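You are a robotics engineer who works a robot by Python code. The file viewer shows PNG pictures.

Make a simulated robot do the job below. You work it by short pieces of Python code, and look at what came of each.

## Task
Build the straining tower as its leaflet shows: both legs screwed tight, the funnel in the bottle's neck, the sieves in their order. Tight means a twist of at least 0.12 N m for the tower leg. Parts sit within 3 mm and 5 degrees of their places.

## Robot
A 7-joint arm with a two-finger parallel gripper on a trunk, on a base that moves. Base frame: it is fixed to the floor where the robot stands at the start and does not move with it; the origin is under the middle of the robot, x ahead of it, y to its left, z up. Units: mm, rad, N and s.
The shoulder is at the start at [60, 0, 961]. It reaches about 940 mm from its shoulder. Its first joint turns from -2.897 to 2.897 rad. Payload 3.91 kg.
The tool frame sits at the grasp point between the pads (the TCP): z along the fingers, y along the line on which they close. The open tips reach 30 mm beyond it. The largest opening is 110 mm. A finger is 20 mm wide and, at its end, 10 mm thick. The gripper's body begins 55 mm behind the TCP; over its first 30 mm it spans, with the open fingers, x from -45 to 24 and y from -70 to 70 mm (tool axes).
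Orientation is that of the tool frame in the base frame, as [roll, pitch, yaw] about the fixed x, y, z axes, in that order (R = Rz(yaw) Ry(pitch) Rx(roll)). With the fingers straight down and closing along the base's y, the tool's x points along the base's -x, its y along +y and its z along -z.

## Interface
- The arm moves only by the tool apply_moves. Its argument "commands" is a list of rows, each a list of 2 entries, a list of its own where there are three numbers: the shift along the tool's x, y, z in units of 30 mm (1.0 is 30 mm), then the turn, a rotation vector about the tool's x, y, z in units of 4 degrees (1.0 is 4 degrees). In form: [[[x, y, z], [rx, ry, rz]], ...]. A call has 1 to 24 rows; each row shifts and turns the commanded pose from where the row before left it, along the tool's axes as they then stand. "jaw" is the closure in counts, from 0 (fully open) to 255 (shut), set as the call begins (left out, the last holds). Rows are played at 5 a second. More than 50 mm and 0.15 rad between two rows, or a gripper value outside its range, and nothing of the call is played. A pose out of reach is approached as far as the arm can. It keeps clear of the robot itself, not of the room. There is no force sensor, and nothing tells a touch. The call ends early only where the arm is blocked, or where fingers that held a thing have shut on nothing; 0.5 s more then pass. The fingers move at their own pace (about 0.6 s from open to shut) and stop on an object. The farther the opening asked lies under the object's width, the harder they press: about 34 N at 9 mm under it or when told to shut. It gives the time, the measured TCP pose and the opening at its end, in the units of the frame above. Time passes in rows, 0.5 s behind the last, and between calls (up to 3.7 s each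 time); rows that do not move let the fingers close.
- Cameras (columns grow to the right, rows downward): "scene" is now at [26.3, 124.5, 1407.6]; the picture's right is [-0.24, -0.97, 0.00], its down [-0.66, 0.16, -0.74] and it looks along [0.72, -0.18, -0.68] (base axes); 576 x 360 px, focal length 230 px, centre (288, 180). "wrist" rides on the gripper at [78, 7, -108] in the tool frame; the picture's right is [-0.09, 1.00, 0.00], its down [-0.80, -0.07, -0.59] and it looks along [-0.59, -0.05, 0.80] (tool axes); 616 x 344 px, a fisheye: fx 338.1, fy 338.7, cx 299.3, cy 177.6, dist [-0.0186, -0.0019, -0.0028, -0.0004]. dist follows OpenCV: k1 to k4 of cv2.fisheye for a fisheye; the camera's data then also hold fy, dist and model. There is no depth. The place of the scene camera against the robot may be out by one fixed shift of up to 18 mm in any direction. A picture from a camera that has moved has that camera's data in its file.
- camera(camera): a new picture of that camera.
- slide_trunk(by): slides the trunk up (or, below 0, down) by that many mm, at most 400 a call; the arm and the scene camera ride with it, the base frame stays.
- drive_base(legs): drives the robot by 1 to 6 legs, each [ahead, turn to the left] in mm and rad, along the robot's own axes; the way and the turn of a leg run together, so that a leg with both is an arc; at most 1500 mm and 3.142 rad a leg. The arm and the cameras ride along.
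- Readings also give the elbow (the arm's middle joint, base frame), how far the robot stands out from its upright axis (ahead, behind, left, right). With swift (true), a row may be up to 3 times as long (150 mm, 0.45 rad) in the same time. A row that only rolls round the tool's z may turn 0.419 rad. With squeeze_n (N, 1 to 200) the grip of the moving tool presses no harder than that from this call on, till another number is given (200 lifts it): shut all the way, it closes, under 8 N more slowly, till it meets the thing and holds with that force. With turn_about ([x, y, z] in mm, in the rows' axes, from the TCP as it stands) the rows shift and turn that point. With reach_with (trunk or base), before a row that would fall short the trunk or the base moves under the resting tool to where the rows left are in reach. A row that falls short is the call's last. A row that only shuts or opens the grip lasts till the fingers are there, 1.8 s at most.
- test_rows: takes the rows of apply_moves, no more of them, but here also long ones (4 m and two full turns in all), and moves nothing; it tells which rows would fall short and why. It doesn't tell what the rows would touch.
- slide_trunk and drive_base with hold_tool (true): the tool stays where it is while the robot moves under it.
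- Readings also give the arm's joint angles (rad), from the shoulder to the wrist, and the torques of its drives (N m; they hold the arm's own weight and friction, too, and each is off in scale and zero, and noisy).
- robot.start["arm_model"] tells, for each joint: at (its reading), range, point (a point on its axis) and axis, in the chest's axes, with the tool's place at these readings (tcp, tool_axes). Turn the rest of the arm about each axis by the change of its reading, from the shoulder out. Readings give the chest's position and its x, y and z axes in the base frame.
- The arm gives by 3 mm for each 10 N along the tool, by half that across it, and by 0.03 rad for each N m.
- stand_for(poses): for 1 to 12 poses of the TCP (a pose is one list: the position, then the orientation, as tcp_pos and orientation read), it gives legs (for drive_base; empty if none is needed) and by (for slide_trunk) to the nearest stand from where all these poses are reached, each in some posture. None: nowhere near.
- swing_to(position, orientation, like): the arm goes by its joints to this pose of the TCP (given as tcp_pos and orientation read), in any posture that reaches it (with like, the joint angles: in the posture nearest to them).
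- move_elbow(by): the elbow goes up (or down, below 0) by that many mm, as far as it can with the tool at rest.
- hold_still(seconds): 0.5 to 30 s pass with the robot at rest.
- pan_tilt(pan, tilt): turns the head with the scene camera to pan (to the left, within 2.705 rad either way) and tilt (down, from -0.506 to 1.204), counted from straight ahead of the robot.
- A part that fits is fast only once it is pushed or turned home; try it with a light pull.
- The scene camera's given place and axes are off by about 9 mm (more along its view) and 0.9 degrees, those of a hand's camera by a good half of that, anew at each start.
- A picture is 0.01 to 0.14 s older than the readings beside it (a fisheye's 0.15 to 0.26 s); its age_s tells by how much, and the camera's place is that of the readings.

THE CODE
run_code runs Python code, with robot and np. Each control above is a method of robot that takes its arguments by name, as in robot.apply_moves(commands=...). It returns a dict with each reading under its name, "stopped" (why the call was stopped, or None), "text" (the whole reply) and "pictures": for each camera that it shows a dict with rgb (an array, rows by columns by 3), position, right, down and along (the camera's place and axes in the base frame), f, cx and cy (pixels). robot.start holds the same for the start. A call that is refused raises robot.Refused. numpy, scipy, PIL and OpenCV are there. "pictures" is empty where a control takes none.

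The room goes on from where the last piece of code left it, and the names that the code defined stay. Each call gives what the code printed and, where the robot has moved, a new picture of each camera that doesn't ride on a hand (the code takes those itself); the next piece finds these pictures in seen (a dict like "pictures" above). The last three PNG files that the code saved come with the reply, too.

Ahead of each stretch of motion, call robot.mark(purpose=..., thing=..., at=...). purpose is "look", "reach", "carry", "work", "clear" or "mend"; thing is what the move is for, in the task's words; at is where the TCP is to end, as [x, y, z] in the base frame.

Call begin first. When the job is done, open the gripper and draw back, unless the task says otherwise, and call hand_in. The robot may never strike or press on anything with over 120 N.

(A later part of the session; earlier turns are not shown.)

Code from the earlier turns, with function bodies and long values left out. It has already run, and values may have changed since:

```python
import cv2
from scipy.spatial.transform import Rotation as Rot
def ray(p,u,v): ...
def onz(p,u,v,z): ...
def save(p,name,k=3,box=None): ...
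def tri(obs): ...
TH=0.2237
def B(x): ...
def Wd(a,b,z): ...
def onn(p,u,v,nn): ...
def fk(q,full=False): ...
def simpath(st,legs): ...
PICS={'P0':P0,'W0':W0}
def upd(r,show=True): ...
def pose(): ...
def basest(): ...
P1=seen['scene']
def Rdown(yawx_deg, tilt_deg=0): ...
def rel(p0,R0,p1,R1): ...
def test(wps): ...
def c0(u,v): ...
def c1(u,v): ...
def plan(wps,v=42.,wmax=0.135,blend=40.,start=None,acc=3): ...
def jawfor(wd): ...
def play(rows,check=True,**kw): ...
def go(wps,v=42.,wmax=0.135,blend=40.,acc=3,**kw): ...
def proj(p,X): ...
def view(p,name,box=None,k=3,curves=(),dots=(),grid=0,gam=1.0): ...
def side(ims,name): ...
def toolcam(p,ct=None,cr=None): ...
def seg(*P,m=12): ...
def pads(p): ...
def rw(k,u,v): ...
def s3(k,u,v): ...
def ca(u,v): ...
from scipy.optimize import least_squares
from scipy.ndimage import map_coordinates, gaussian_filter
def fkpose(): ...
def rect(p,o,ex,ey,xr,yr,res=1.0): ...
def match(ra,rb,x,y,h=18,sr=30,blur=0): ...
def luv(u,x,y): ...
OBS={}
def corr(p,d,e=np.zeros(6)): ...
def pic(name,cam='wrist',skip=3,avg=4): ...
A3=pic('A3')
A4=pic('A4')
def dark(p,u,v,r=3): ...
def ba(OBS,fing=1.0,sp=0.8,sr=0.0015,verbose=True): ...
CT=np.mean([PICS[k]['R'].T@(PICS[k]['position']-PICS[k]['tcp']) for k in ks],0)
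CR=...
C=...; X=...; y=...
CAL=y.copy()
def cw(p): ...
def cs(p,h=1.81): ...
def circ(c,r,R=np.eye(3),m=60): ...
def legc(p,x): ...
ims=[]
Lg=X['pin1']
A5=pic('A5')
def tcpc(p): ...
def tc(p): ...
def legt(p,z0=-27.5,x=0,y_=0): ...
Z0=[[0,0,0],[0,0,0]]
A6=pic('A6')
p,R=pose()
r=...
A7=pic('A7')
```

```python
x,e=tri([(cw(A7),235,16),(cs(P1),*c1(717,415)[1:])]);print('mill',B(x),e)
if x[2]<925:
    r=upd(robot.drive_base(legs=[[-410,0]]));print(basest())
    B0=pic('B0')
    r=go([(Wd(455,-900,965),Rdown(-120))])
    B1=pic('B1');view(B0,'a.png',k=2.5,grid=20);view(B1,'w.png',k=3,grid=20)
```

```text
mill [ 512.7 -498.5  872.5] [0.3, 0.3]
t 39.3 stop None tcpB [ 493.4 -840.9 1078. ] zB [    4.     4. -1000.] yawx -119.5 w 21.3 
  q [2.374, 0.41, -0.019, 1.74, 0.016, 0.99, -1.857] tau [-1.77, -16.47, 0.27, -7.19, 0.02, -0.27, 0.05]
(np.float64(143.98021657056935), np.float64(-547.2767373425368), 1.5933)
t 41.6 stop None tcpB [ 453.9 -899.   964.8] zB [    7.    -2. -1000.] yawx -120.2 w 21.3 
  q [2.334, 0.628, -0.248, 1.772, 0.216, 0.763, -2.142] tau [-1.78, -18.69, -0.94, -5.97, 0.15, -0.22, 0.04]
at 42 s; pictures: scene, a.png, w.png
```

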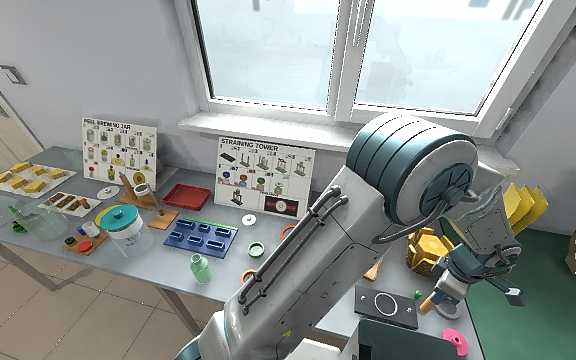

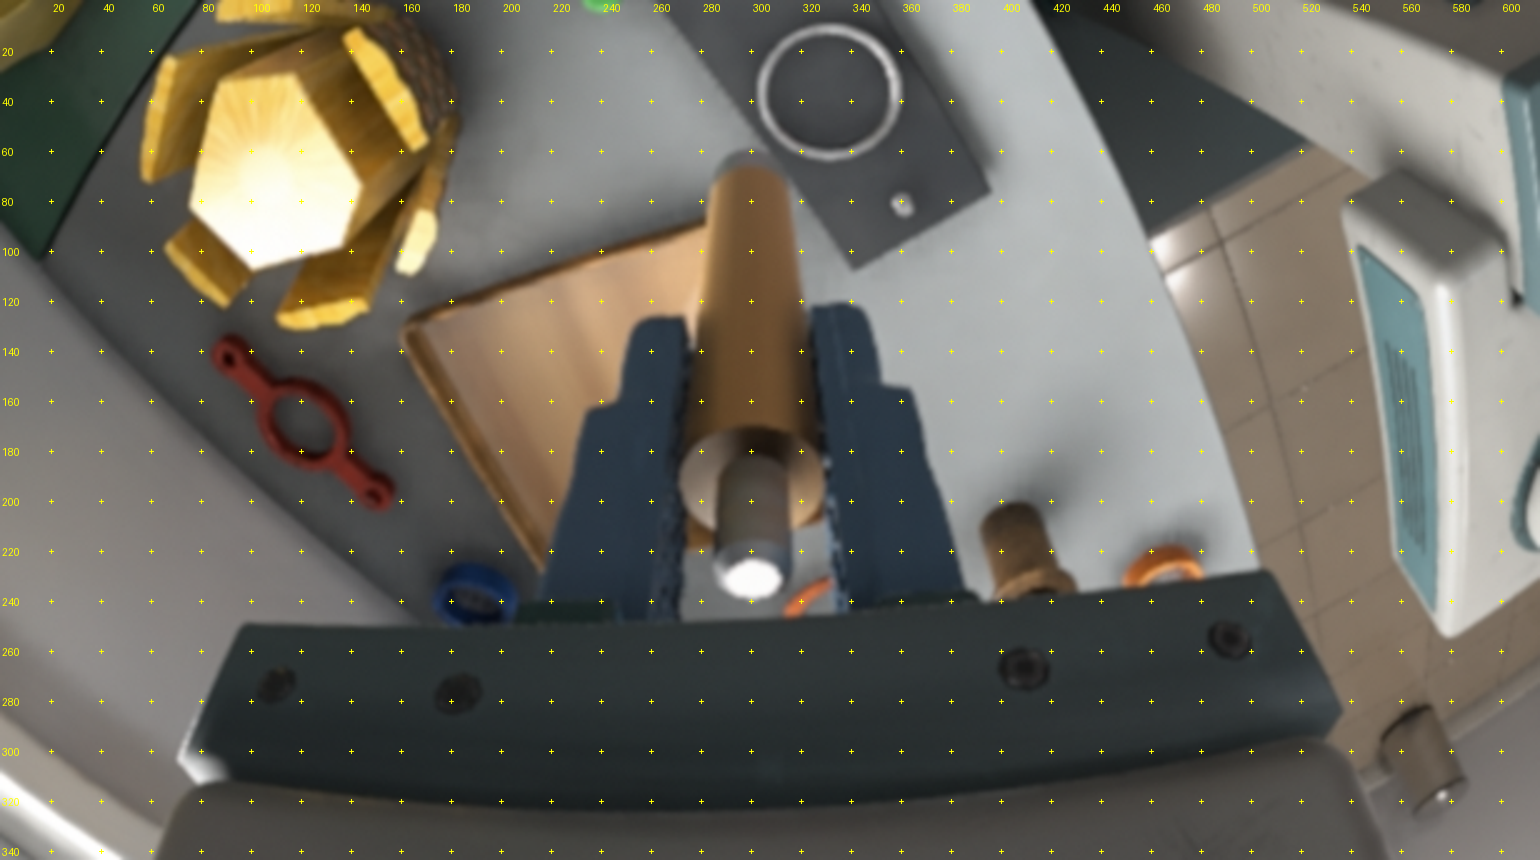

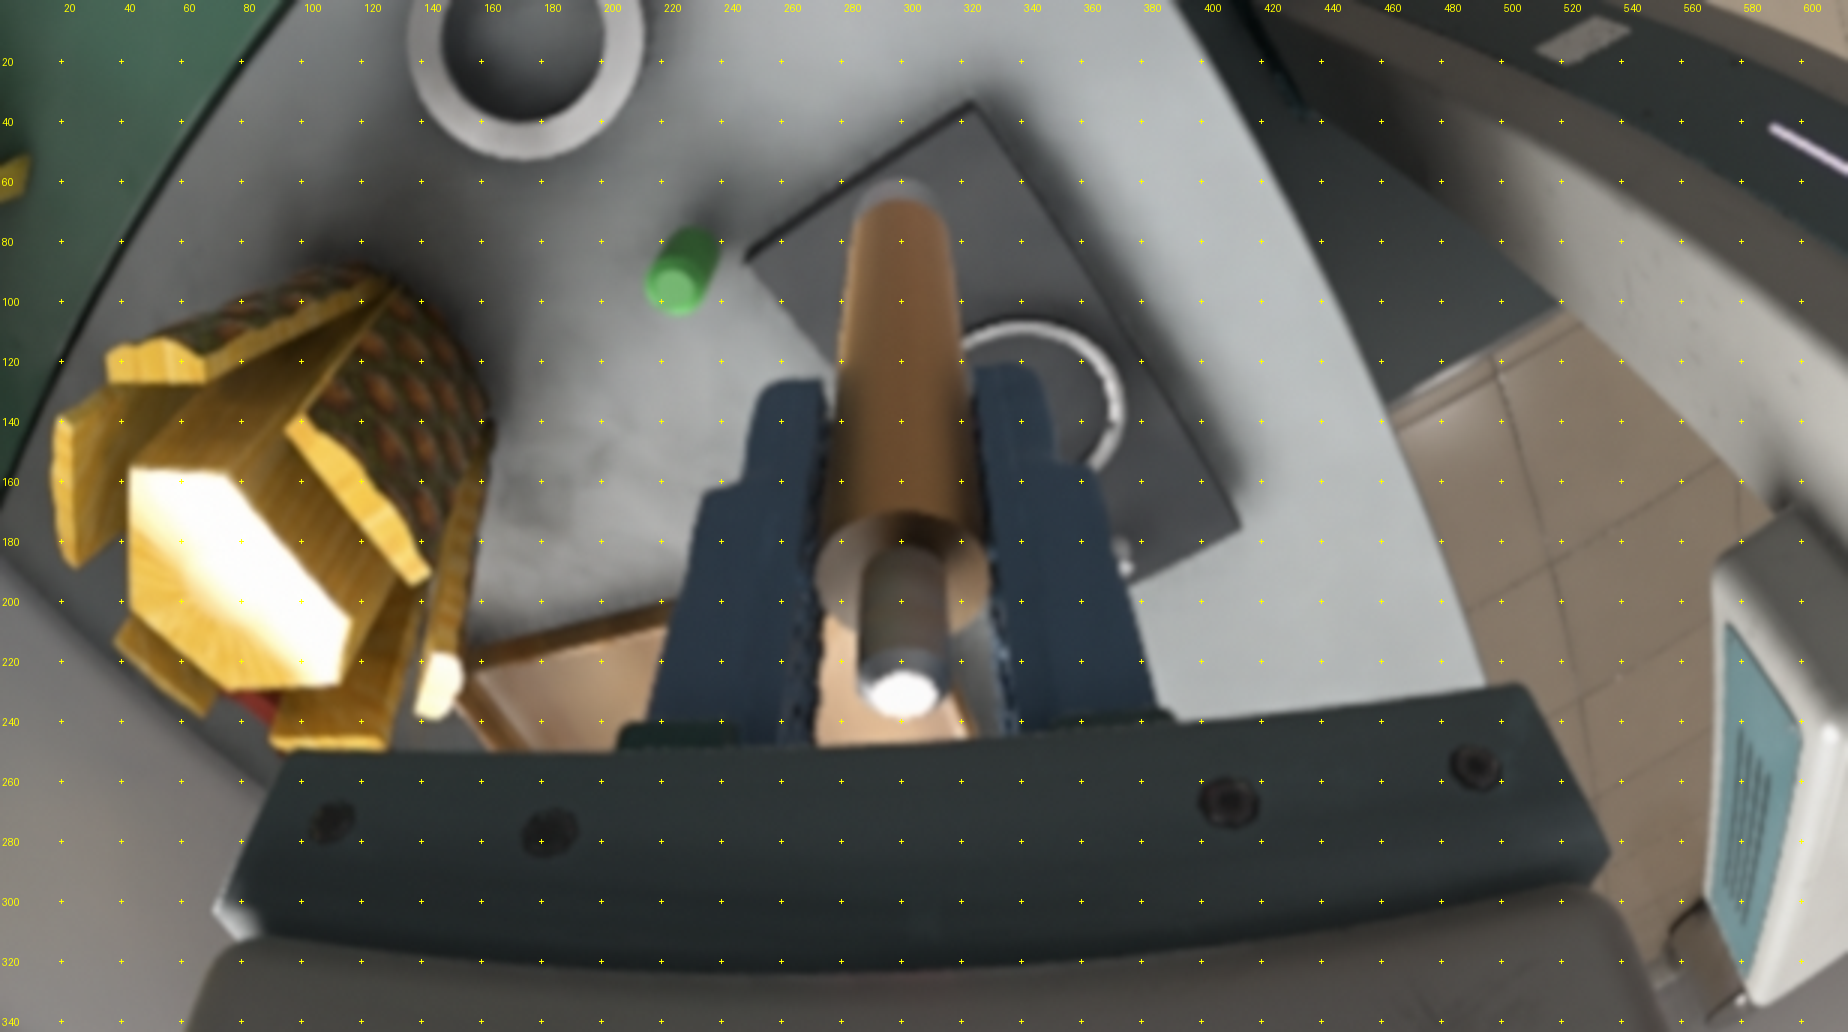

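```python
PICS['P6']=seen['scene']
def s25(k,u,v): return (u/2.5-.5,v/2.5-.5)
c3,e=tri([(cw(B0),*s25('B0',992,190)),(cw(B1),*s3('B1',1243,526)[1:])]);print(B(c3),e)
s1,e=tri([(cw(B0),*s25('B0',905,209)),(cw(B1),*s3('B1',1123,567)[1:])]);print(B(s1),e)
zz=787
cn=[onz(cw(B1),*s3('B1',973,109)[1:],zz),onz(cw(B1),*s3('B1',744,265)[1:],zz),onz(cw(B1),*s3('B1',1243,526)[1:],zz),onz(cw(B0),*s25('B0',992,190),zz),onz(cw(B0),*s25('B0',854,272),zz)]
print([B(c) for c in cn]);cc=onz(cw(B0),*s25('B0',829,92),792);s1=onz(cw(B0),*s25('B0',905,209),798);print(B(cc),B(s1),B(2*cc-s1))
s2=2*cc-s1
Rt=Rdown(-80)
r=go([(np.r_[s2[:2],962]-6*Rt[:,0],Rt)])
B2=pic('B2');view(B2,'w.png',k=3,grid=20);print(r['text'])
```

```text
[ 423.7 -726.3  791.6] [0.1, 0.1]
[ 466.2 -746.2  805.1] [0.0, 0.0]
[array([ 427.2, -901.6,  787. ]), array([ 510.4, -900.4,  787. ]), array([ 424.1, -722.4,  787. ]), array([ 423.3, -724.1,  787. ]), array([ 507.3, -721.8,  787. ])]
[ 467.1 -811.9  792. ] [ 466.5 -743.1  798. ] [ 467.7 -880.8  786. ]
t 43.7 stop None tcpB [ 467.3 -876.1  962.3] zB [   -4.     1. -1000.] yawx -79.9 w 21.3 
  q [2.409, 0.602, -0.077, 1.805, 0.059, 0.74, -2.665] tau [-1.04, -18.79, 1.0, -5.55, 0.07, -0.04, 0.02]
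t: 43.7
tcp_pos: [650.0, -750.6, 962.3]
orientation: [3.138, 0.002, -1.171]
width: 21.3
joint angles: [2.409, 0.602, -0.077, 1.805, 0.059, 0.74, -2.665]
joint torques: [-1.04, -18.79, 1.0, -5.55, 0.07, -0.04, 0.02]
elbow: [446.3, -582.2, 1404.2]
joints allow a turn about the tool's z of: [6.283, -0.349]
trunk travel left (down, up): [-555.0, 55.0]
robot x, y, heading: [261.8, -501.7, 1.817]
stands out: [254.0, 439.0, 258.0, 376.0]
chest position: [259.8, -501.3, 1110.1]
chest axes: [[-0.2471, 0.969, 0.0002], [-0.969, -0.2471, 0.0001], [0.0002, -0.0001, 1.0]]
head pan, tilt: [-1.347, 0.7]
at 44 s; pictures: scene, w.png
```

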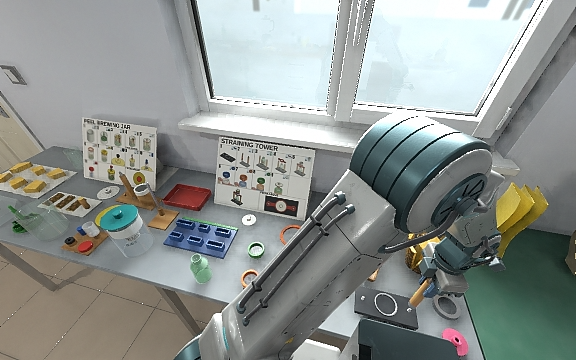

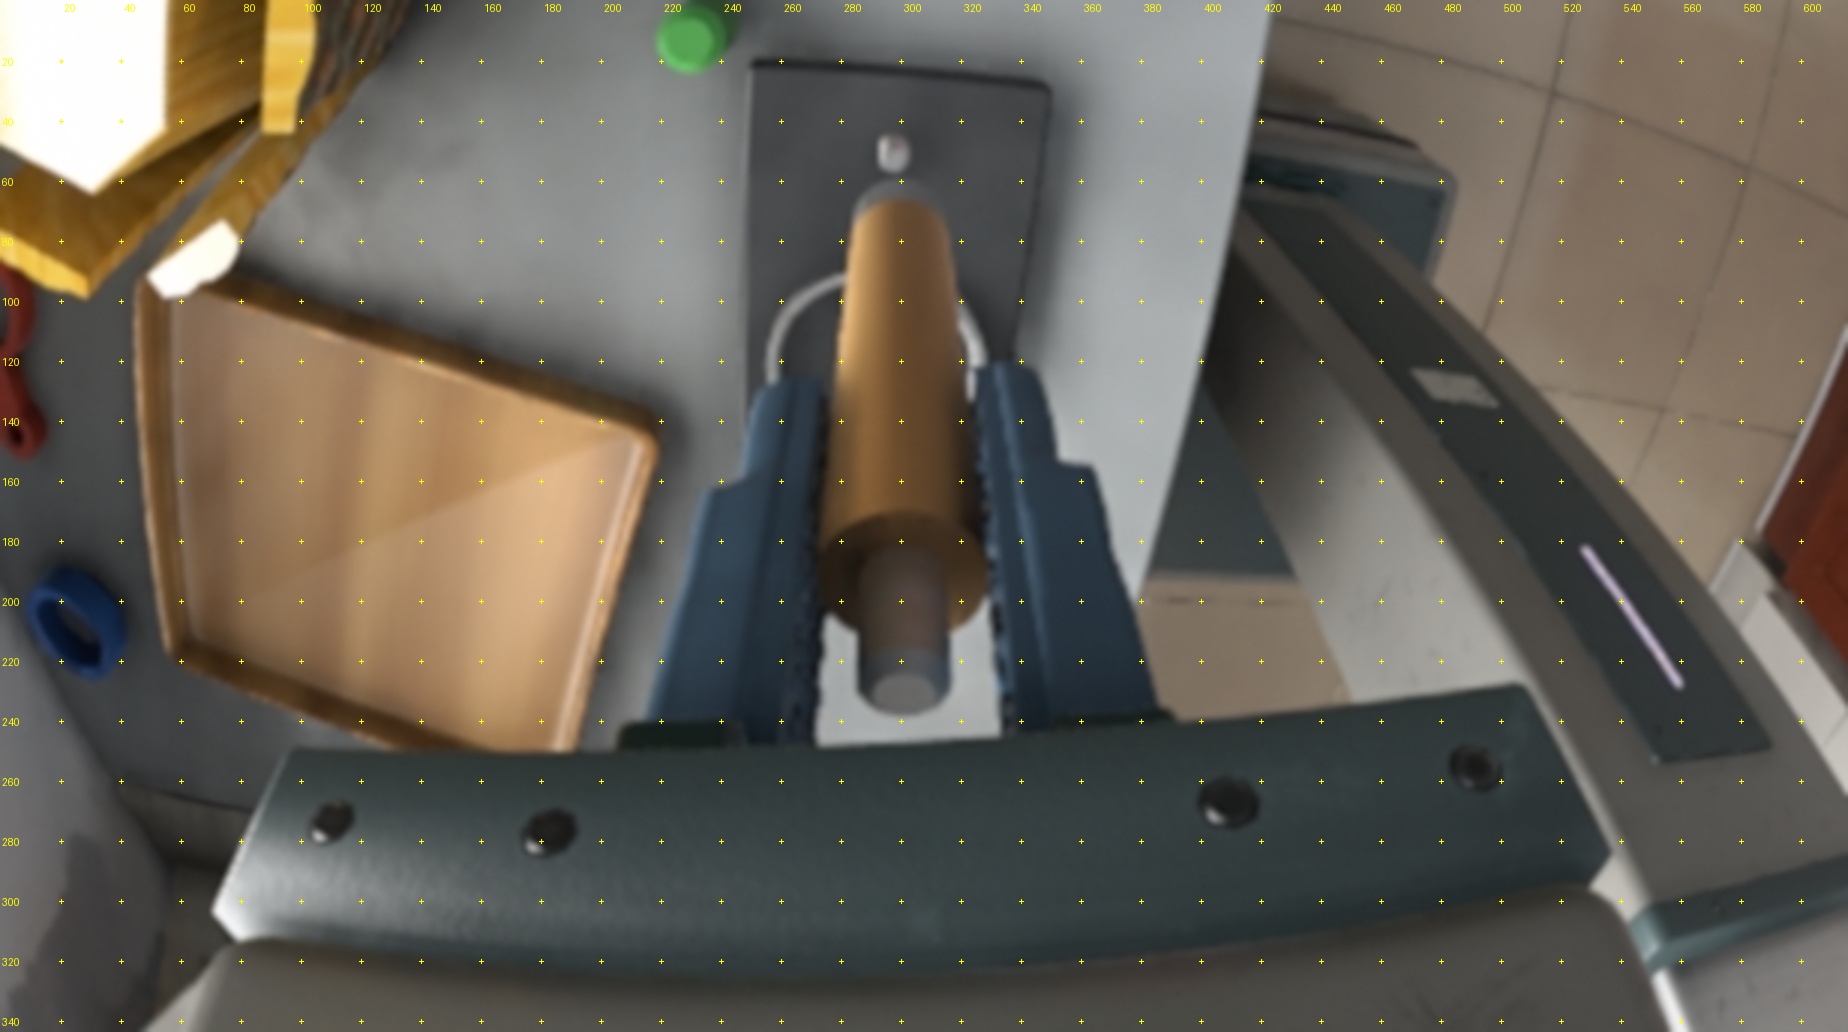

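```python
view(B2,'a.png',(210,0,370,80),10,grid=5,gam=.6)
side([view(B0,None,(290,0,410,115),7,grid=5,gam=.7),view(B1,None,(360,160,430,210),10,grid=5,gam=.7)],'b.png')
view(B1,'c.png',(205,20,345,110),10,grid=5,gam=.6)
```

```text
at 44 s; pictures: a.png, b.png, c.png
```

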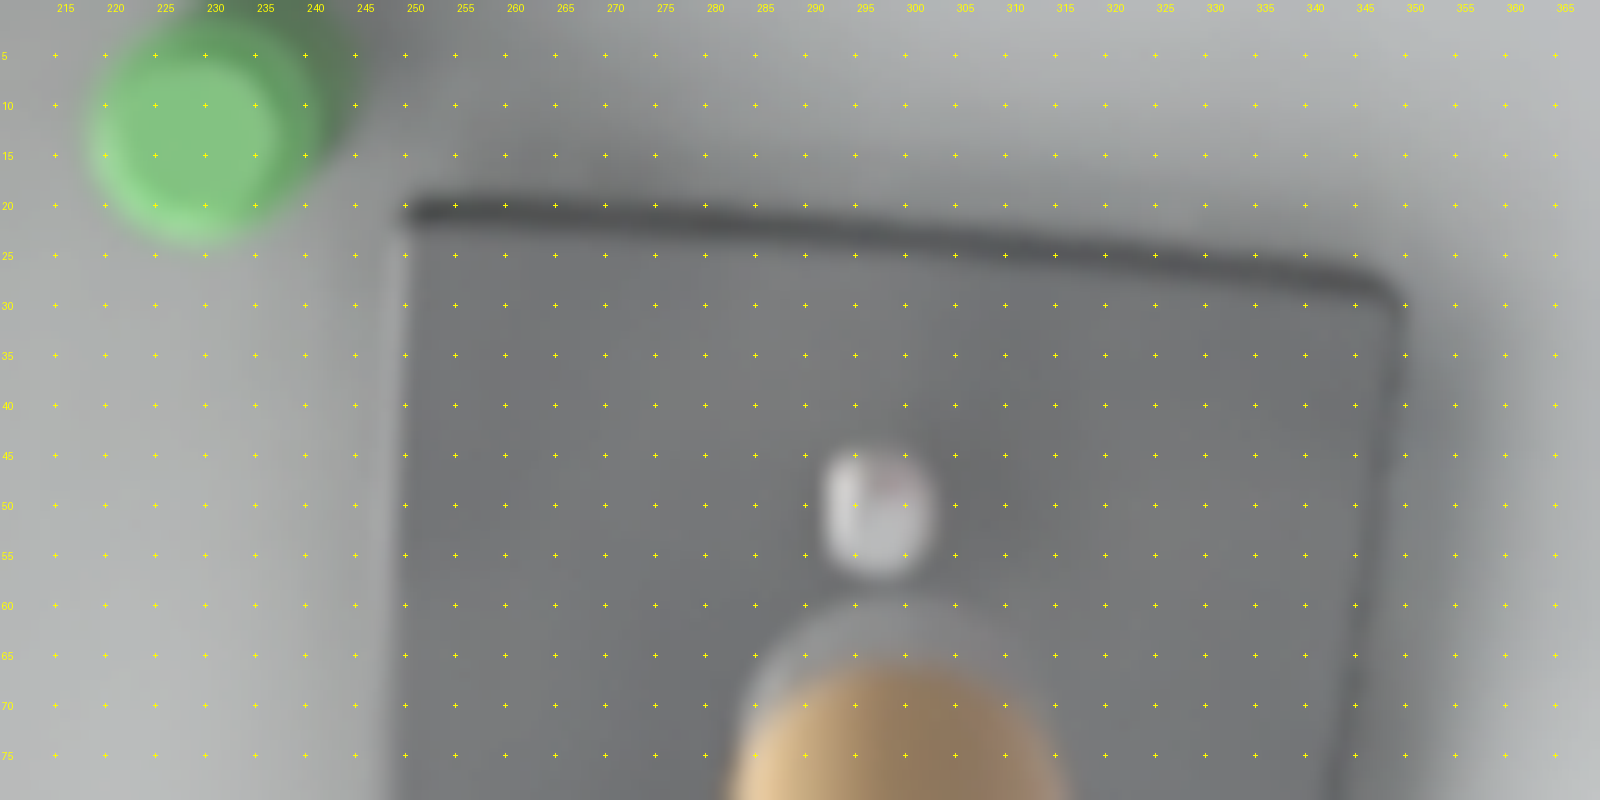

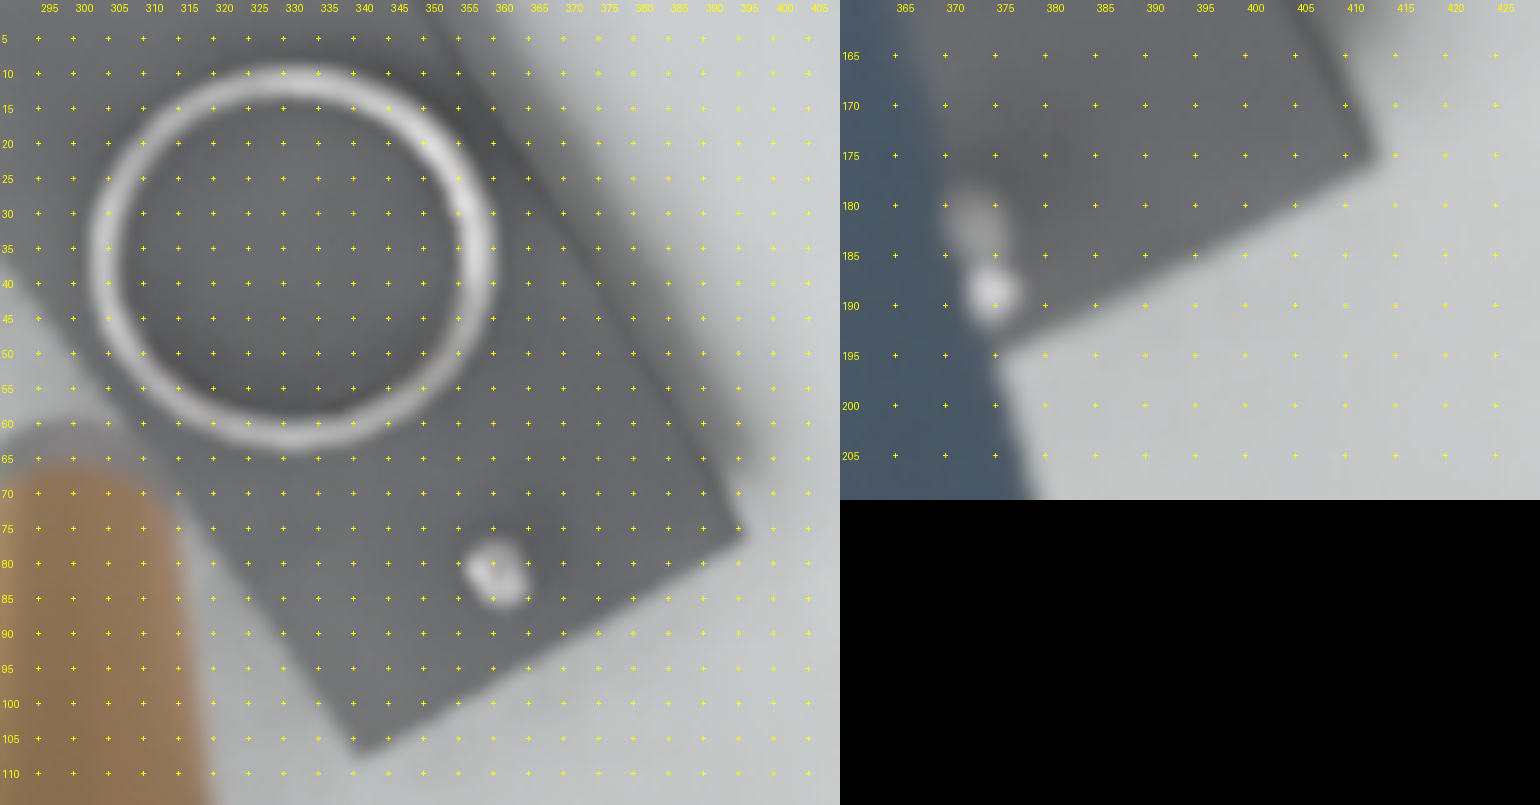

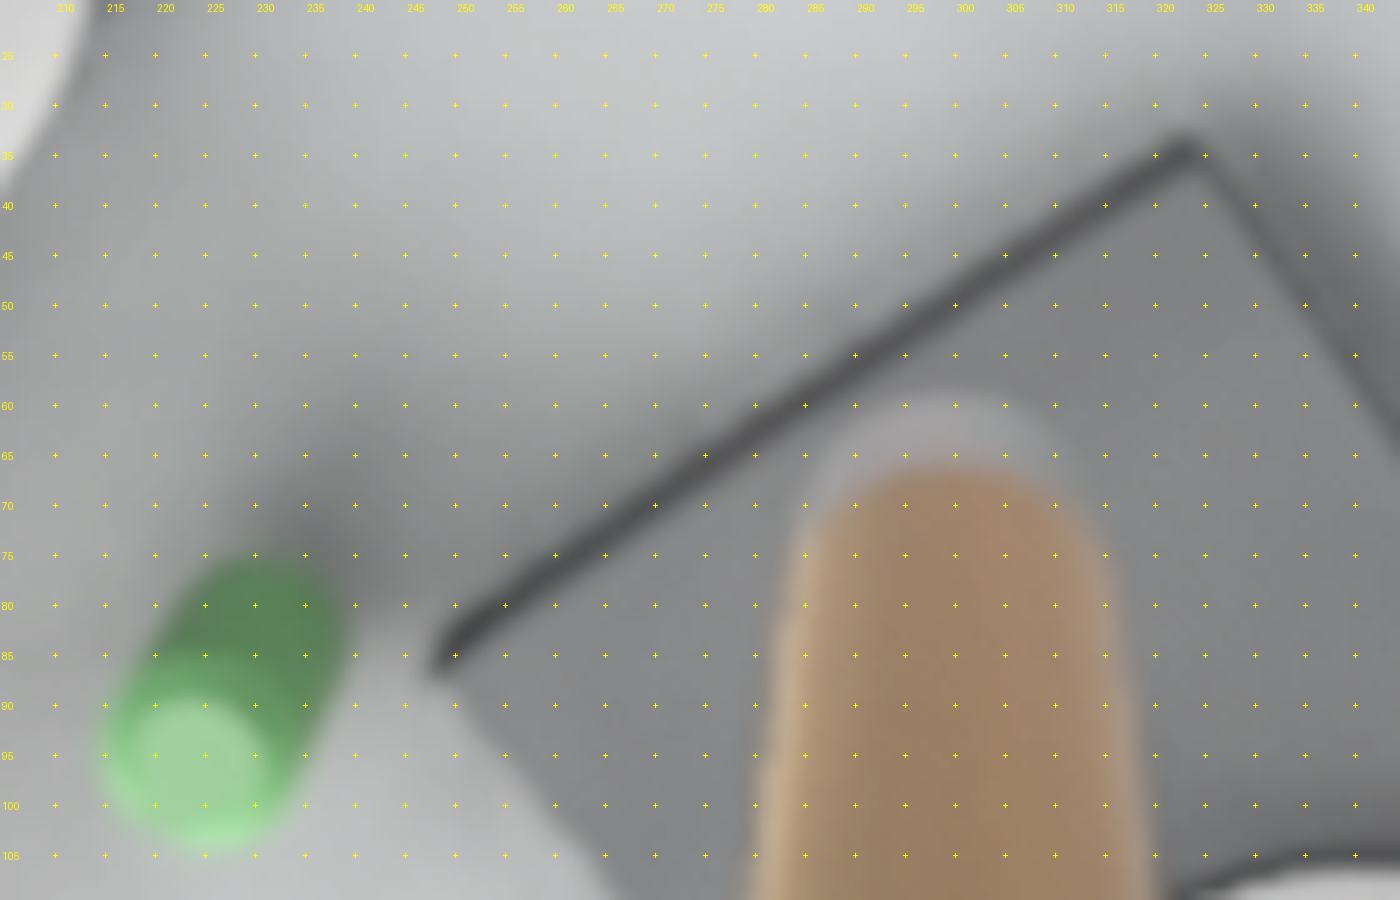

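```python
OBS['pc1']={'B1':(324.2,36.3),'B2':(349.8,30.3)}
OBS['pc2']={'B1':(247.3,87.3),'B2':(250.2,22.2)}
OBS['pc3']={'B0':(396.5,76.3),'B1':(413.8,175.8)}
OBS['gcap']={'B1':(224.3,95.5),'B2':(229.2,13.3)}
OBS['st1']={'B0':(361.8,83.3),'B1':(374.7,188.7)}
OBS['pa1']={'B0':s25('B0',363,187),'B1':s3('B1',351,620)[1:],'B2':s3('B2',167,127)[1:]}
OBS['pa2']={'B0':s25('B0',342,247),'B1':s3('B1',339,685)[1:],'B2':s3('B2',93,195)[1:]}
OBS['pa3']={'B0':s25('B0',219,79),'B1':s3('B1',130,466)[1:]}
OBS['bh1']={'B0':dark(B0,*s25('B0',374,494),4),'B2':dark(B2,*s3('B2',17,436)[1:],4),'L1':dark(PICS['L1'],*s3('L1',186,283)[1:],3)}
OBS['l0']['A7']=s25('A7',400,439);OBS['l1']['A7']=s25('A7',466,498);OBS['l2']['A7']=s25('A7',333,375)
OBS['blue'].update(A7=s25('A7',48,215),B2=s3('B2',68,630)[1:]);OBS['orange']['A7']=s25('A7',903,115);OBS['bottle mouth']['A7']=s25('A7',1139,437);OBS['ring']['A7']=s25('A7',446,192)
y,X,C,SD=ba(OBS,1)
for k in ('pin1','pin2','pc1','pc2','pc3','st1','gcap','fun','blue','orange','bottle mouth','ring','bh1','leafL','leafR'): print(k,B(X[k]),SD[k])
CAL=y.copy()
for z in (800,803,806): print(B(onz(C['B2'],297.5,52.8,z)),B(onz(C['B0'],331.3,36.4,z-8)))
print('cam-derived tcp',B(tcpc(B2)[0]),B(tcpc(B2)[1][:,2])*1000)
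```

```text
cost 58.935055307844436 wrist [-0.9 -3.5 -0.5 -9.2  6.7 -7.4] +- [0.3 0.6 1.1 2.1 1.4 1.6] tool [  81.9    5.7 -107.2] 
scene [ -7.    4.4   5.8   0.   -3.5 -14.9] [ -2.9  -1.1 -11.6] tip [-0.5  0.7] fing rms 0.5263619501411896 [ 0.1 -0. ]
A1 [ 0.3 -4.3 -0.2 -3.5 -2.5 -1.3] med 0.03 []
A2 [ 0.3  0.7 -0.2  0.8  0.   0.6] med 0.04 []
A4 [ 0.2 -0.   0.4  0.   0.2 -0.4] med 0.08 []
A7 [-0.5  0.2 -0.2  0.2  0.9  1.4] med 0.09 ['blue']
B0 [ 0.2 -0.6  0.6 -0.3 -0.3  0.3] med 0.13 []
B1 [ 0.1 -0.2 -0.6 -0.3  0.1 -0.1] med 0.1 []
B2 [ 0.   0.6 -0.1  0.1  0.1 -1.1] med 0.12 []
L1 [-1.4  0.4  0.6 -6.9 -3.8  8.2] med 0.03 []
L2 [-1.2  0.3  2.4  1.9  1.8 -7.3] med 0.05 []
P0 [-0.4  0.3 -0.  -0.8  0.6 -0.5] med 0.08 []
P1 [-0.   0.  -0.2  0.4  0.4 -0.1] med 0.07 []
P3 [ 0.1  0.2 -0.1  0.1 -0.1  0.6] med 0.04 []
P4 [ 0.1  0.2  0.1  0.1 -0.4  0.6] med 0.05 []
pin1 [649.7 332.7 937.3] [0.6 0.6 1.4]
pin2 [649.6 278.7 936.9] [0.6 0.6 1.4]
pc1 [ 426.6 -903.1  793. ] [0.7 1.  3.9]
pc2 [ 508.3 -902.1  791.1] [0.9 1.1 3.6]
pc3 [ 423.7 -725.9  791.3] [0.9 2.3 3.7]
st1 [ 465.4 -746.   804.5] [0.7 2.2 3.4]
gcap [ 523. -912.  808.] [1.  1.  3.3]
fun [649.5 204.7 866.2] [0.6 0.8 1.5]
blue [ 855.3 -658.1  800.2] [1.3 1.4 1.8]
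orange [ 431.9 -383.8  798.5] [0.9 1.2 2.2]
bottle mouth [ 407.  -221.9  889.5] [0.9 1.3 1.7]
ring [ 643.6 -480.6  784.1] [1.7 1.2 2.8]
bh1 [ 846.6 -763.9  787.5] [1.5 1.4 2. ]
leafL [726.5 -84.2 779.5] [1.1 1.1 1.6]
leafR [ 735.8 -507.   778.5] [2.4 1.6 2.6]
[ 467.5 -880.6  800. ] [ 467.  -812.5  792. ]
[ 467.6 -881.4  803. ] [ 466.8 -813.2  795. ]
[ 467.7 -882.3  806. ] [ 466.6 -814.   798. ]
cam-derived tcp [ 465.6 -875.8  962.4] [   -5.7     0.7 -1000. ]
at 44 s; pictures: none, as the robot has not moved
```

```python
def best():
    p,R=pose();q=robot.camera(camera='wrist')['pictures']['wrist'];p2,R2=tcpc(q)
    return (p+p2)/2,Rot.from_matrix([R,R2,fkpose()[1]]).mean().as_matrix()
def withpose(p,pos,R):
    q=dict(p);Rc=R@CR;q.update(position=pos+R@CT,right=Rc[:,0],down=Rc[:,1],along=Rc[:,2]);return corr(q,CAL[:6])
def look(name):
    p=pic(name);pos,R=best();p['bp'],p['bR']=pos,R;q=withpose(p,pos,R)
    print(name,'best',B(pos),B(R[:,2])[:2]*1000);return q
def gob(wps,v=42.,wmax=0.135,blend=40.,acc=3,**kw): return play(plan(wps,v,wmax,blend,start=best(),acc=acc),**kw)
pos,R=best();q=withpose(B2,pos,R);ST2=onz(q,297.5,52.8,804);print(B(ST2))
r=gob([(np.r_[ST2[:2],934],Rdown(-64))],v=20)
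B3=look('B3')
def studc(p,s): return [proj(p,circ([s[0],s[1],z],r_)) for z,r_ in ((804,3),(791,4.4))]
view(B3,'w.png',(220,10,380,110),8,studc(B3,ST2)+[legt(B3)[2]],dots=proj(B3,[X['pc1'],X['pc2']]),gam=.6)
```

```text
[ 468.3 -882.4  804. ]
t 45.1 stop None tcpB [ 469.  -883.7  933.7] zB [   -0.     1. -1000.] yawx -63.9 w 21.3 
  q [2.433, 0.665, -0.056, 1.791, 0.056, 0.689, -2.948] tau [-1.26, -18.9, 0.73, -5.77, 0.05, -0.22, 0.03]
B3 best [ 468.  -882.9  933.9] [-0.6  1.6]
at 45 s; pictures: scene, w.png
```

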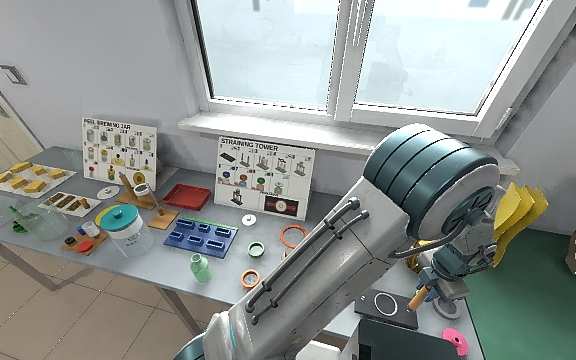

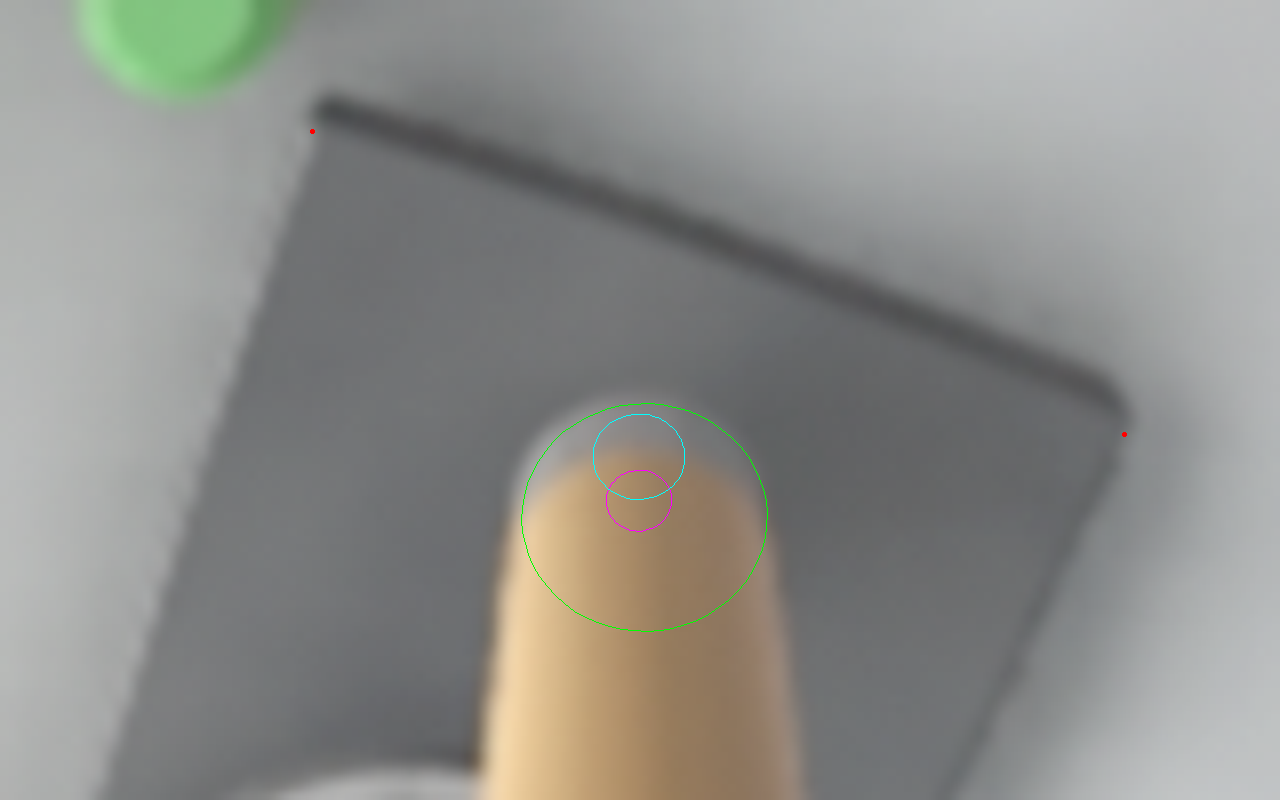

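```python
def handmask(p,held=True):
    m=np.zeros((344,616),np.uint8);hw=p['width']/2
    cv2.fillPoly(m,[np.array([[60,344],[60,300],[92,238],[300,232],[512,217],[570,290],[570,344]])],1)
    for s in(-1,1):
        P=np.array([[x,s*yy,z] for x in(-13,13) for yy,z in((hw-3,34),(hw+13,34),(hw+21,10),(hw+24,-60),(hw-3,-60))])
        cv2.fillConvexPoly(m,cv2.convexHull(proj(tc(p),P).astype(np.int32)),1)
    if held: cv2.fillConvexPoly(m,cv2.convexHull(proj(tc(p),np.vstack([circ([0,0,130],14),circ([0,0,-30],14)])).astype(np.int32)),1)
    return m
def feat(p):
    g=np.log(p['rgb'].astype(float).mean(2)+8);return gaussian_filter(g,1)-gaussian_filter(g,3)
PC=Wd(466.8,-814.2,791);PY=np.arctan2(2.2,135.7)+TH
def platepts(c=None,yaw=None):
    c=PC if c is None else c;yaw=PY if yaw is None else yaw
    a,b=np.meshgrid(np.arange(-46,46.1,.8),np.arange(-94,94.1,.8));a=a.ravel();b=b.ravel()
    d=np.maximum(np.abs(a)-41,np.abs(b)-88.7);m1=np.abs(d)<2.5;m2=np.abs(np.hypot(a,b)-31)<4
    P=np.c_[a,b,np.where(m2,3.5,0)][m1|m2];return c+Rot.from_euler('z',yaw).apply(P)
def align(pa,pb,P=None,ha=True,hb=True):
    # how the plate appears shifted in pb relative to pa (world mm, yaw mrad)
    P=platepts() if P is None else P;c=P.mean(0);ok=np.ones(len(P),bool)
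    for p,h in((pa,ha),(pb,hb)):
        uv=proj(p,P);mk=cv2.dilate(handmask(p,h),np.ones((9,9),np.uint8))
        ok&=(uv[:,0]>6)&(uv[:,0]<609)&(uv[:,1]>6)&(uv[:,1]<337)&(map_coordinates(mk,uv.T[::-1],order=0,cval=1)==0)
    P=P[ok];fa=map_coordinates(feat(pa),proj(pa,P).T[::-1],order=1);Fb=feat(pb)
    def res(x): return map_coordinates(Fb,proj(pb,c+Rot.from_euler('z',x[3]/100).apply(P-c)+x[:3]).T[::-1],order=1)-fa*(1+x[4]/10)
    s=least_squares(res,np.full(5,.01),loss='soft_l1',f_scale=.03,diff_step=None,x_scale=1.0,jac='3-point')
    print('plate shift',B(s.x[:3]),'yaw deg',round(np.degrees(s.x[3]/100),2),'n',len(P),'fit',round(1-s.fun.var()/fa.var(),2));return s.x
def trows(dx=0,dy=0,dz=0,roll=0,m=1): return [[[dx/30/m,dy/30/m,dz/30/m],[0,0,float(np.degrees(roll))/4/m]] for i in range(m)]
robot.mark(purpose='work',thing='tower leg',at=[float(ST2[0]),float(ST2[1]),916])
r=play(trows(dz=12,m=5))
B4=look('B4');align(B3,B4)
side([view(q,None,(240,10,380,250),4,legt(q),gam=.6) for q in (B3,B4)],'w.png')
```

```text
t 46.3 stop None tcpB [ 468.2 -882.9  922.4] zB [   -3.     5. -1000.] yawx -64.0 w 21.3 
  q [2.435, 0.688, -0.052, 1.792, 0.056, 0.668, -2.948] tau [-1.14, -18.03, 0.09, -6.24, -0.02, -0.69, 0.04]
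B4 best [ 467.8 -882.1  921.9] [-2.4  4.2]
plate shift [ 1.   1.1 -2.2] yaw deg -0.22 n 1638 fit 0.97
at 46 s; pictures: scene, w.png
```

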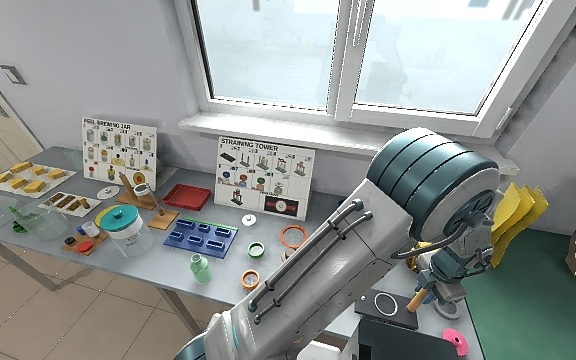

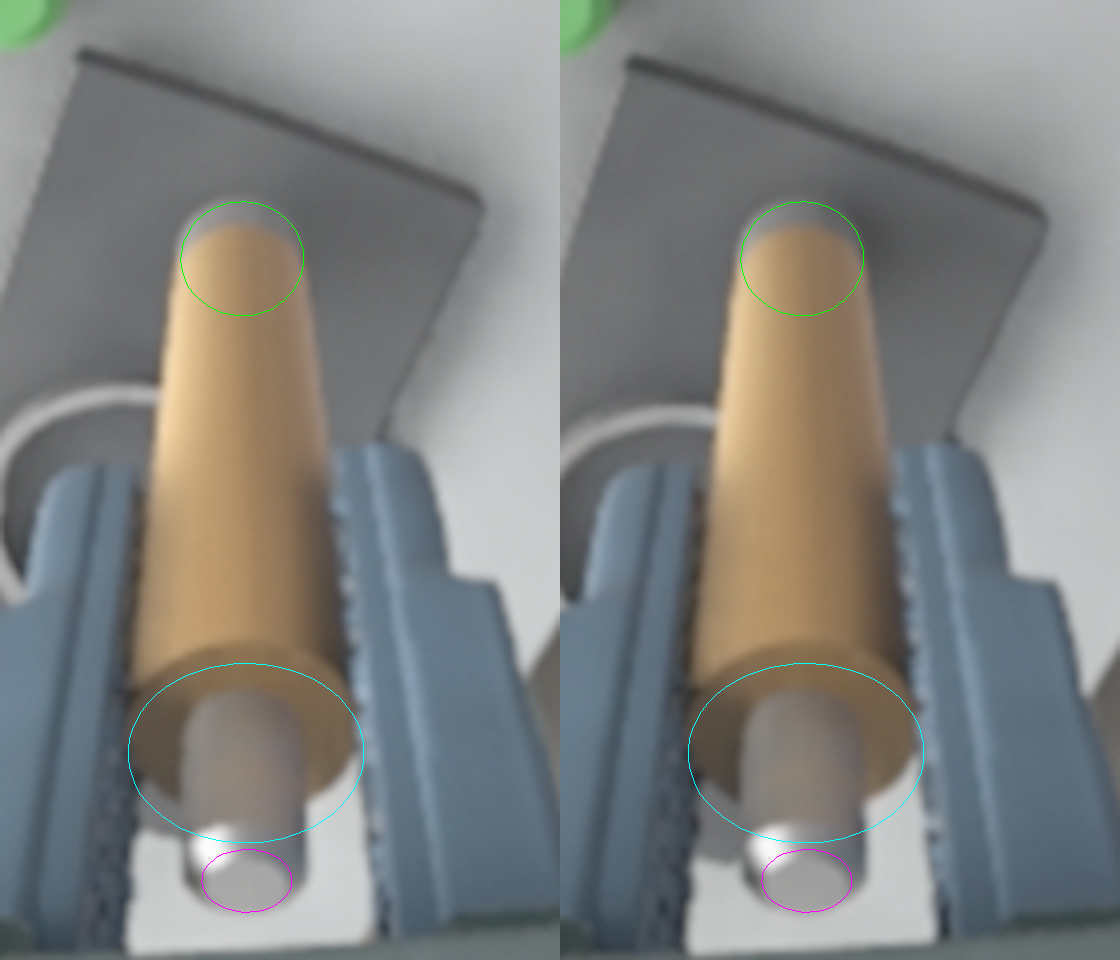

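```python
r=play(trows(dz=2,m=1))
B5=look('B5');align(B4,B5);align(B4,dict(B4,rgb=B5['rgb']))
for x_,y_ in [(258,27),(360,64),(300,64),(300,230),(262,115)]:
    print(np.round(np.array(match(B4['rgb'],B5['rgb'],x_,y_,h=8,sr=6))-[x_,y_,0],2).tolist())
```

```text
t 46.7 stop None tcpB [ 468.2 -882.9  922.4] zB [   -3.     4. -1000.] yawx -64.0 w 21.3 
  q [2.435, 0.688, -0.052, 1.791, 0.056, 0.668, -2.948] tau [-0.95, -16.3, 0.27, -5.48, 0.04, -0.66, 0.03]
B5 best [ 467.8 -882.1  921.9] [-1.9  3.5]
plate shift [ 0.  -0.4  1.1] yaw deg 0.06 n 1632 fit 0.99
plate shift [-0.  -0.4  1.1] yaw deg 0.04 n 1638 fit 0.99
[-0.05, -0.21, 1.0]
[0.51, 0.23, 0.99]
[0.03, -0.8, 1.0]
[0.04, 0.2, 0.99]
[0.77, 0.08, 0.99]
at 47 s; pictures: scene
```

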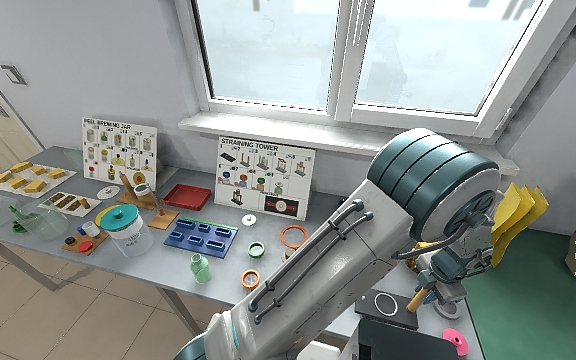

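```python
r=play(trows(dz=1.5,roll=2.8,m=9))
B6=look('B6');align(B3,B6)
view(B6,'w.png',None,2.5,legt(B6),dots=proj(B6,platepts()[::40]),gam=.7)
```

```text
t 49.0 stop None tcpB [ 469.1 -882.7  920.9] zB [    5.    -2. -1000.] yawx 135.9 w 21.3 
  q [1.96, 0.822, -0.714, 1.796, 0.733, 0.805, -0.682] tau [-1.23, -14.61, -2.95, -3.48, 0.19, -0.3, 0.09]
B6 best [ 469.1 -882.3  921.1] [ 5.1 -2. ]
plate shift [ 0.6 -1.9  6.3] yaw deg -0.71 n 1379 fit 0.59
at 49 s; pictures: scene, w.png
```

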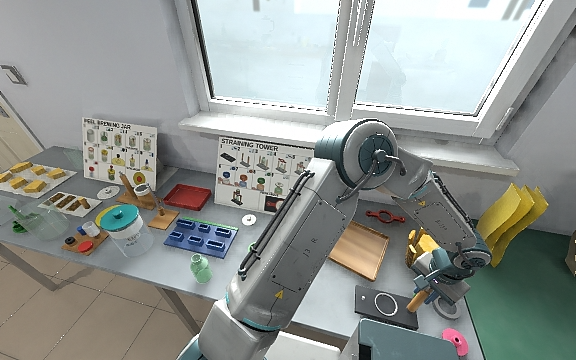

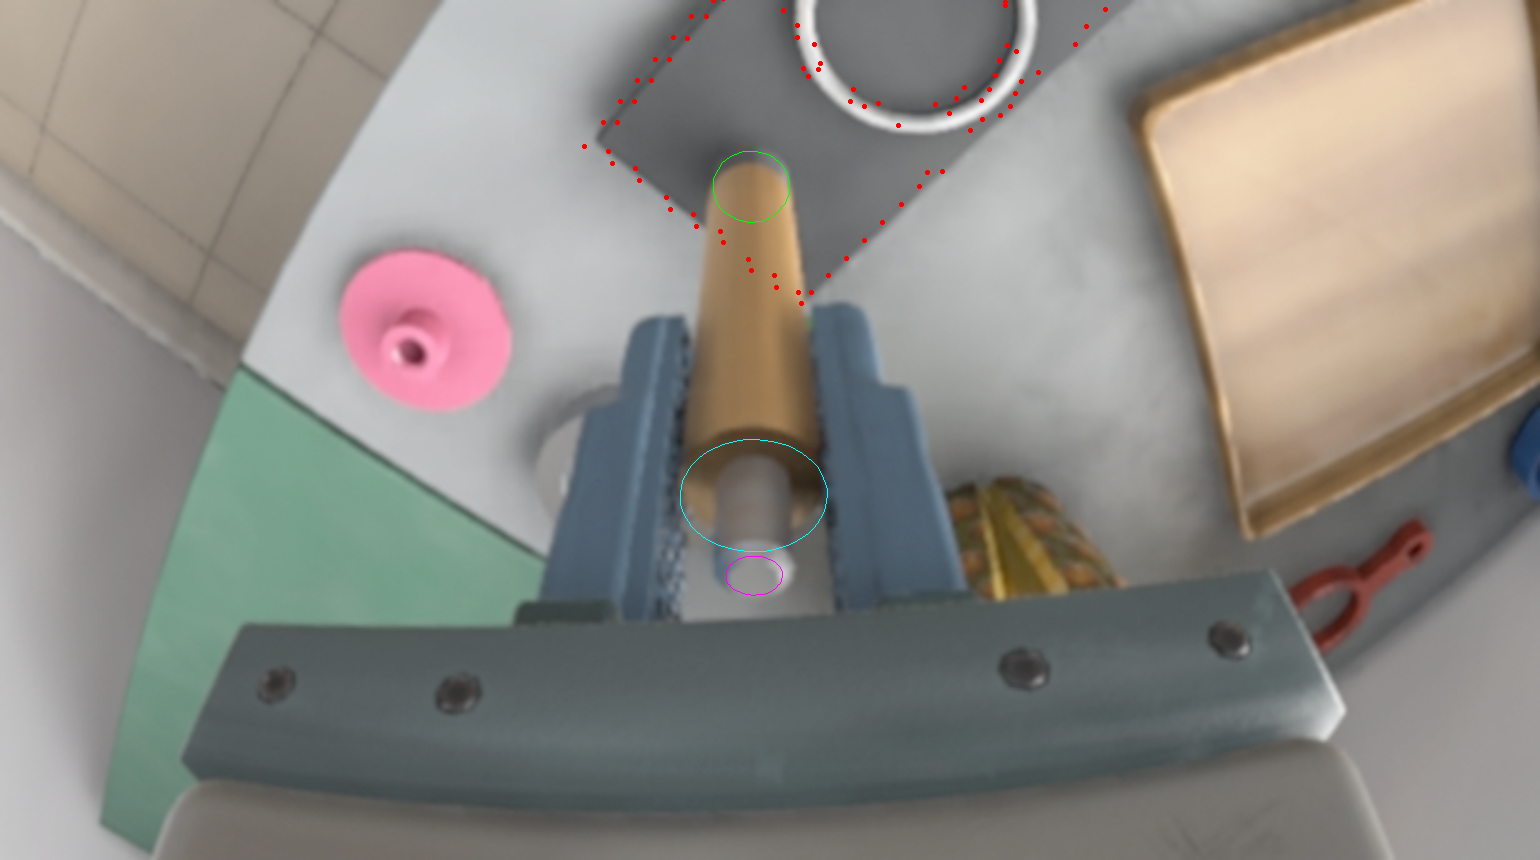

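```python
r=play(trows(dz=0.5,roll=1.6,m=5))
B7=look('B7');x=align(B6,B7)
if abs(x[3])<4:
    r=play(trows(dz=0.5,roll=1.88,m=6))
    B8=look('B8');align(B3,B8);align(B5,dict(B5,rgb=B8['rgb']))
    print(r['text'])
    side([view(q,None,(240,10,380,250),4,legt(q),gam=.6) for q in (B5,B7,B8)],'w.png')
```

```text
t 50.4 stop None tcpB [ 468.8 -882.7  920.5] zB [    3.    -3. -1000.] yawx 44.1 w 21.3 
  q [1.782, 0.988, -1.016, 1.796, 1.021, 0.986, 0.731] tau [-1.11, -14.69, -4.14, -3.03, 0.47, -0.41, 0.09]
B7 best [ 467.7 -883.3  920.5] [ 3.2 -1.9]
plate shift [-2.4 -1.4 -6.9] yaw deg 1.45 n 1103 fit 0.95
t 51.9 stop None tcpB [ 468.2 -882.5  921.2] zB [    4.    -2. -1000.] yawx -63.5 w 21.3 
  q [1.681, 1.175, -1.244, 1.798, 1.236, 1.185, 2.501] tau [-0.99, -15.09, -5.78, -1.53, 0.39, -0.65, 0.09]
B8 best [ 467.6 -882.2  921.2] [ 4.1 -2.1]
plate shift [ 5.6  0.5 -0.6] yaw deg -4.22 n 1579 fit 0.97
plate shift [4.5 0.7 1.1] yaw deg -4.45 n 1632 fit 0.97
t: 51.9
tcp_pos: [652.3, -756.6, 921.2]
orientation: [-3.139, -0.003, -0.885]
width: 21.3
joint angles: [1.681, 1.175, -1.244, 1.798, 1.236, 1.185, 2.501]
joint torques: [-0.99, -15.09, -5.78, -1.53, 0.39, -0.65, 0.09]
elbow: [601.8, -429.9, 1246.3]
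joints allow a turn about the tool's z of: [0.524, -6.283]
trunk travel left (down, up): [-555.0, 55.0]
robot x, y, heading: [261.7, -501.7, 1.817]
stands out: [254.0, 443.0, 258.0, 423.0]
chest position: [259.3, -500.7, 1110.0]
chest axes: [[-0.2472, 0.969, -0.0005], [-0.969, -0.2472, -0.0002], [-0.0003, 0.0004, 1.0]]
head pan, tilt: [-1.347, 0.7]
at 52 s; pictures: scene, w.png
```

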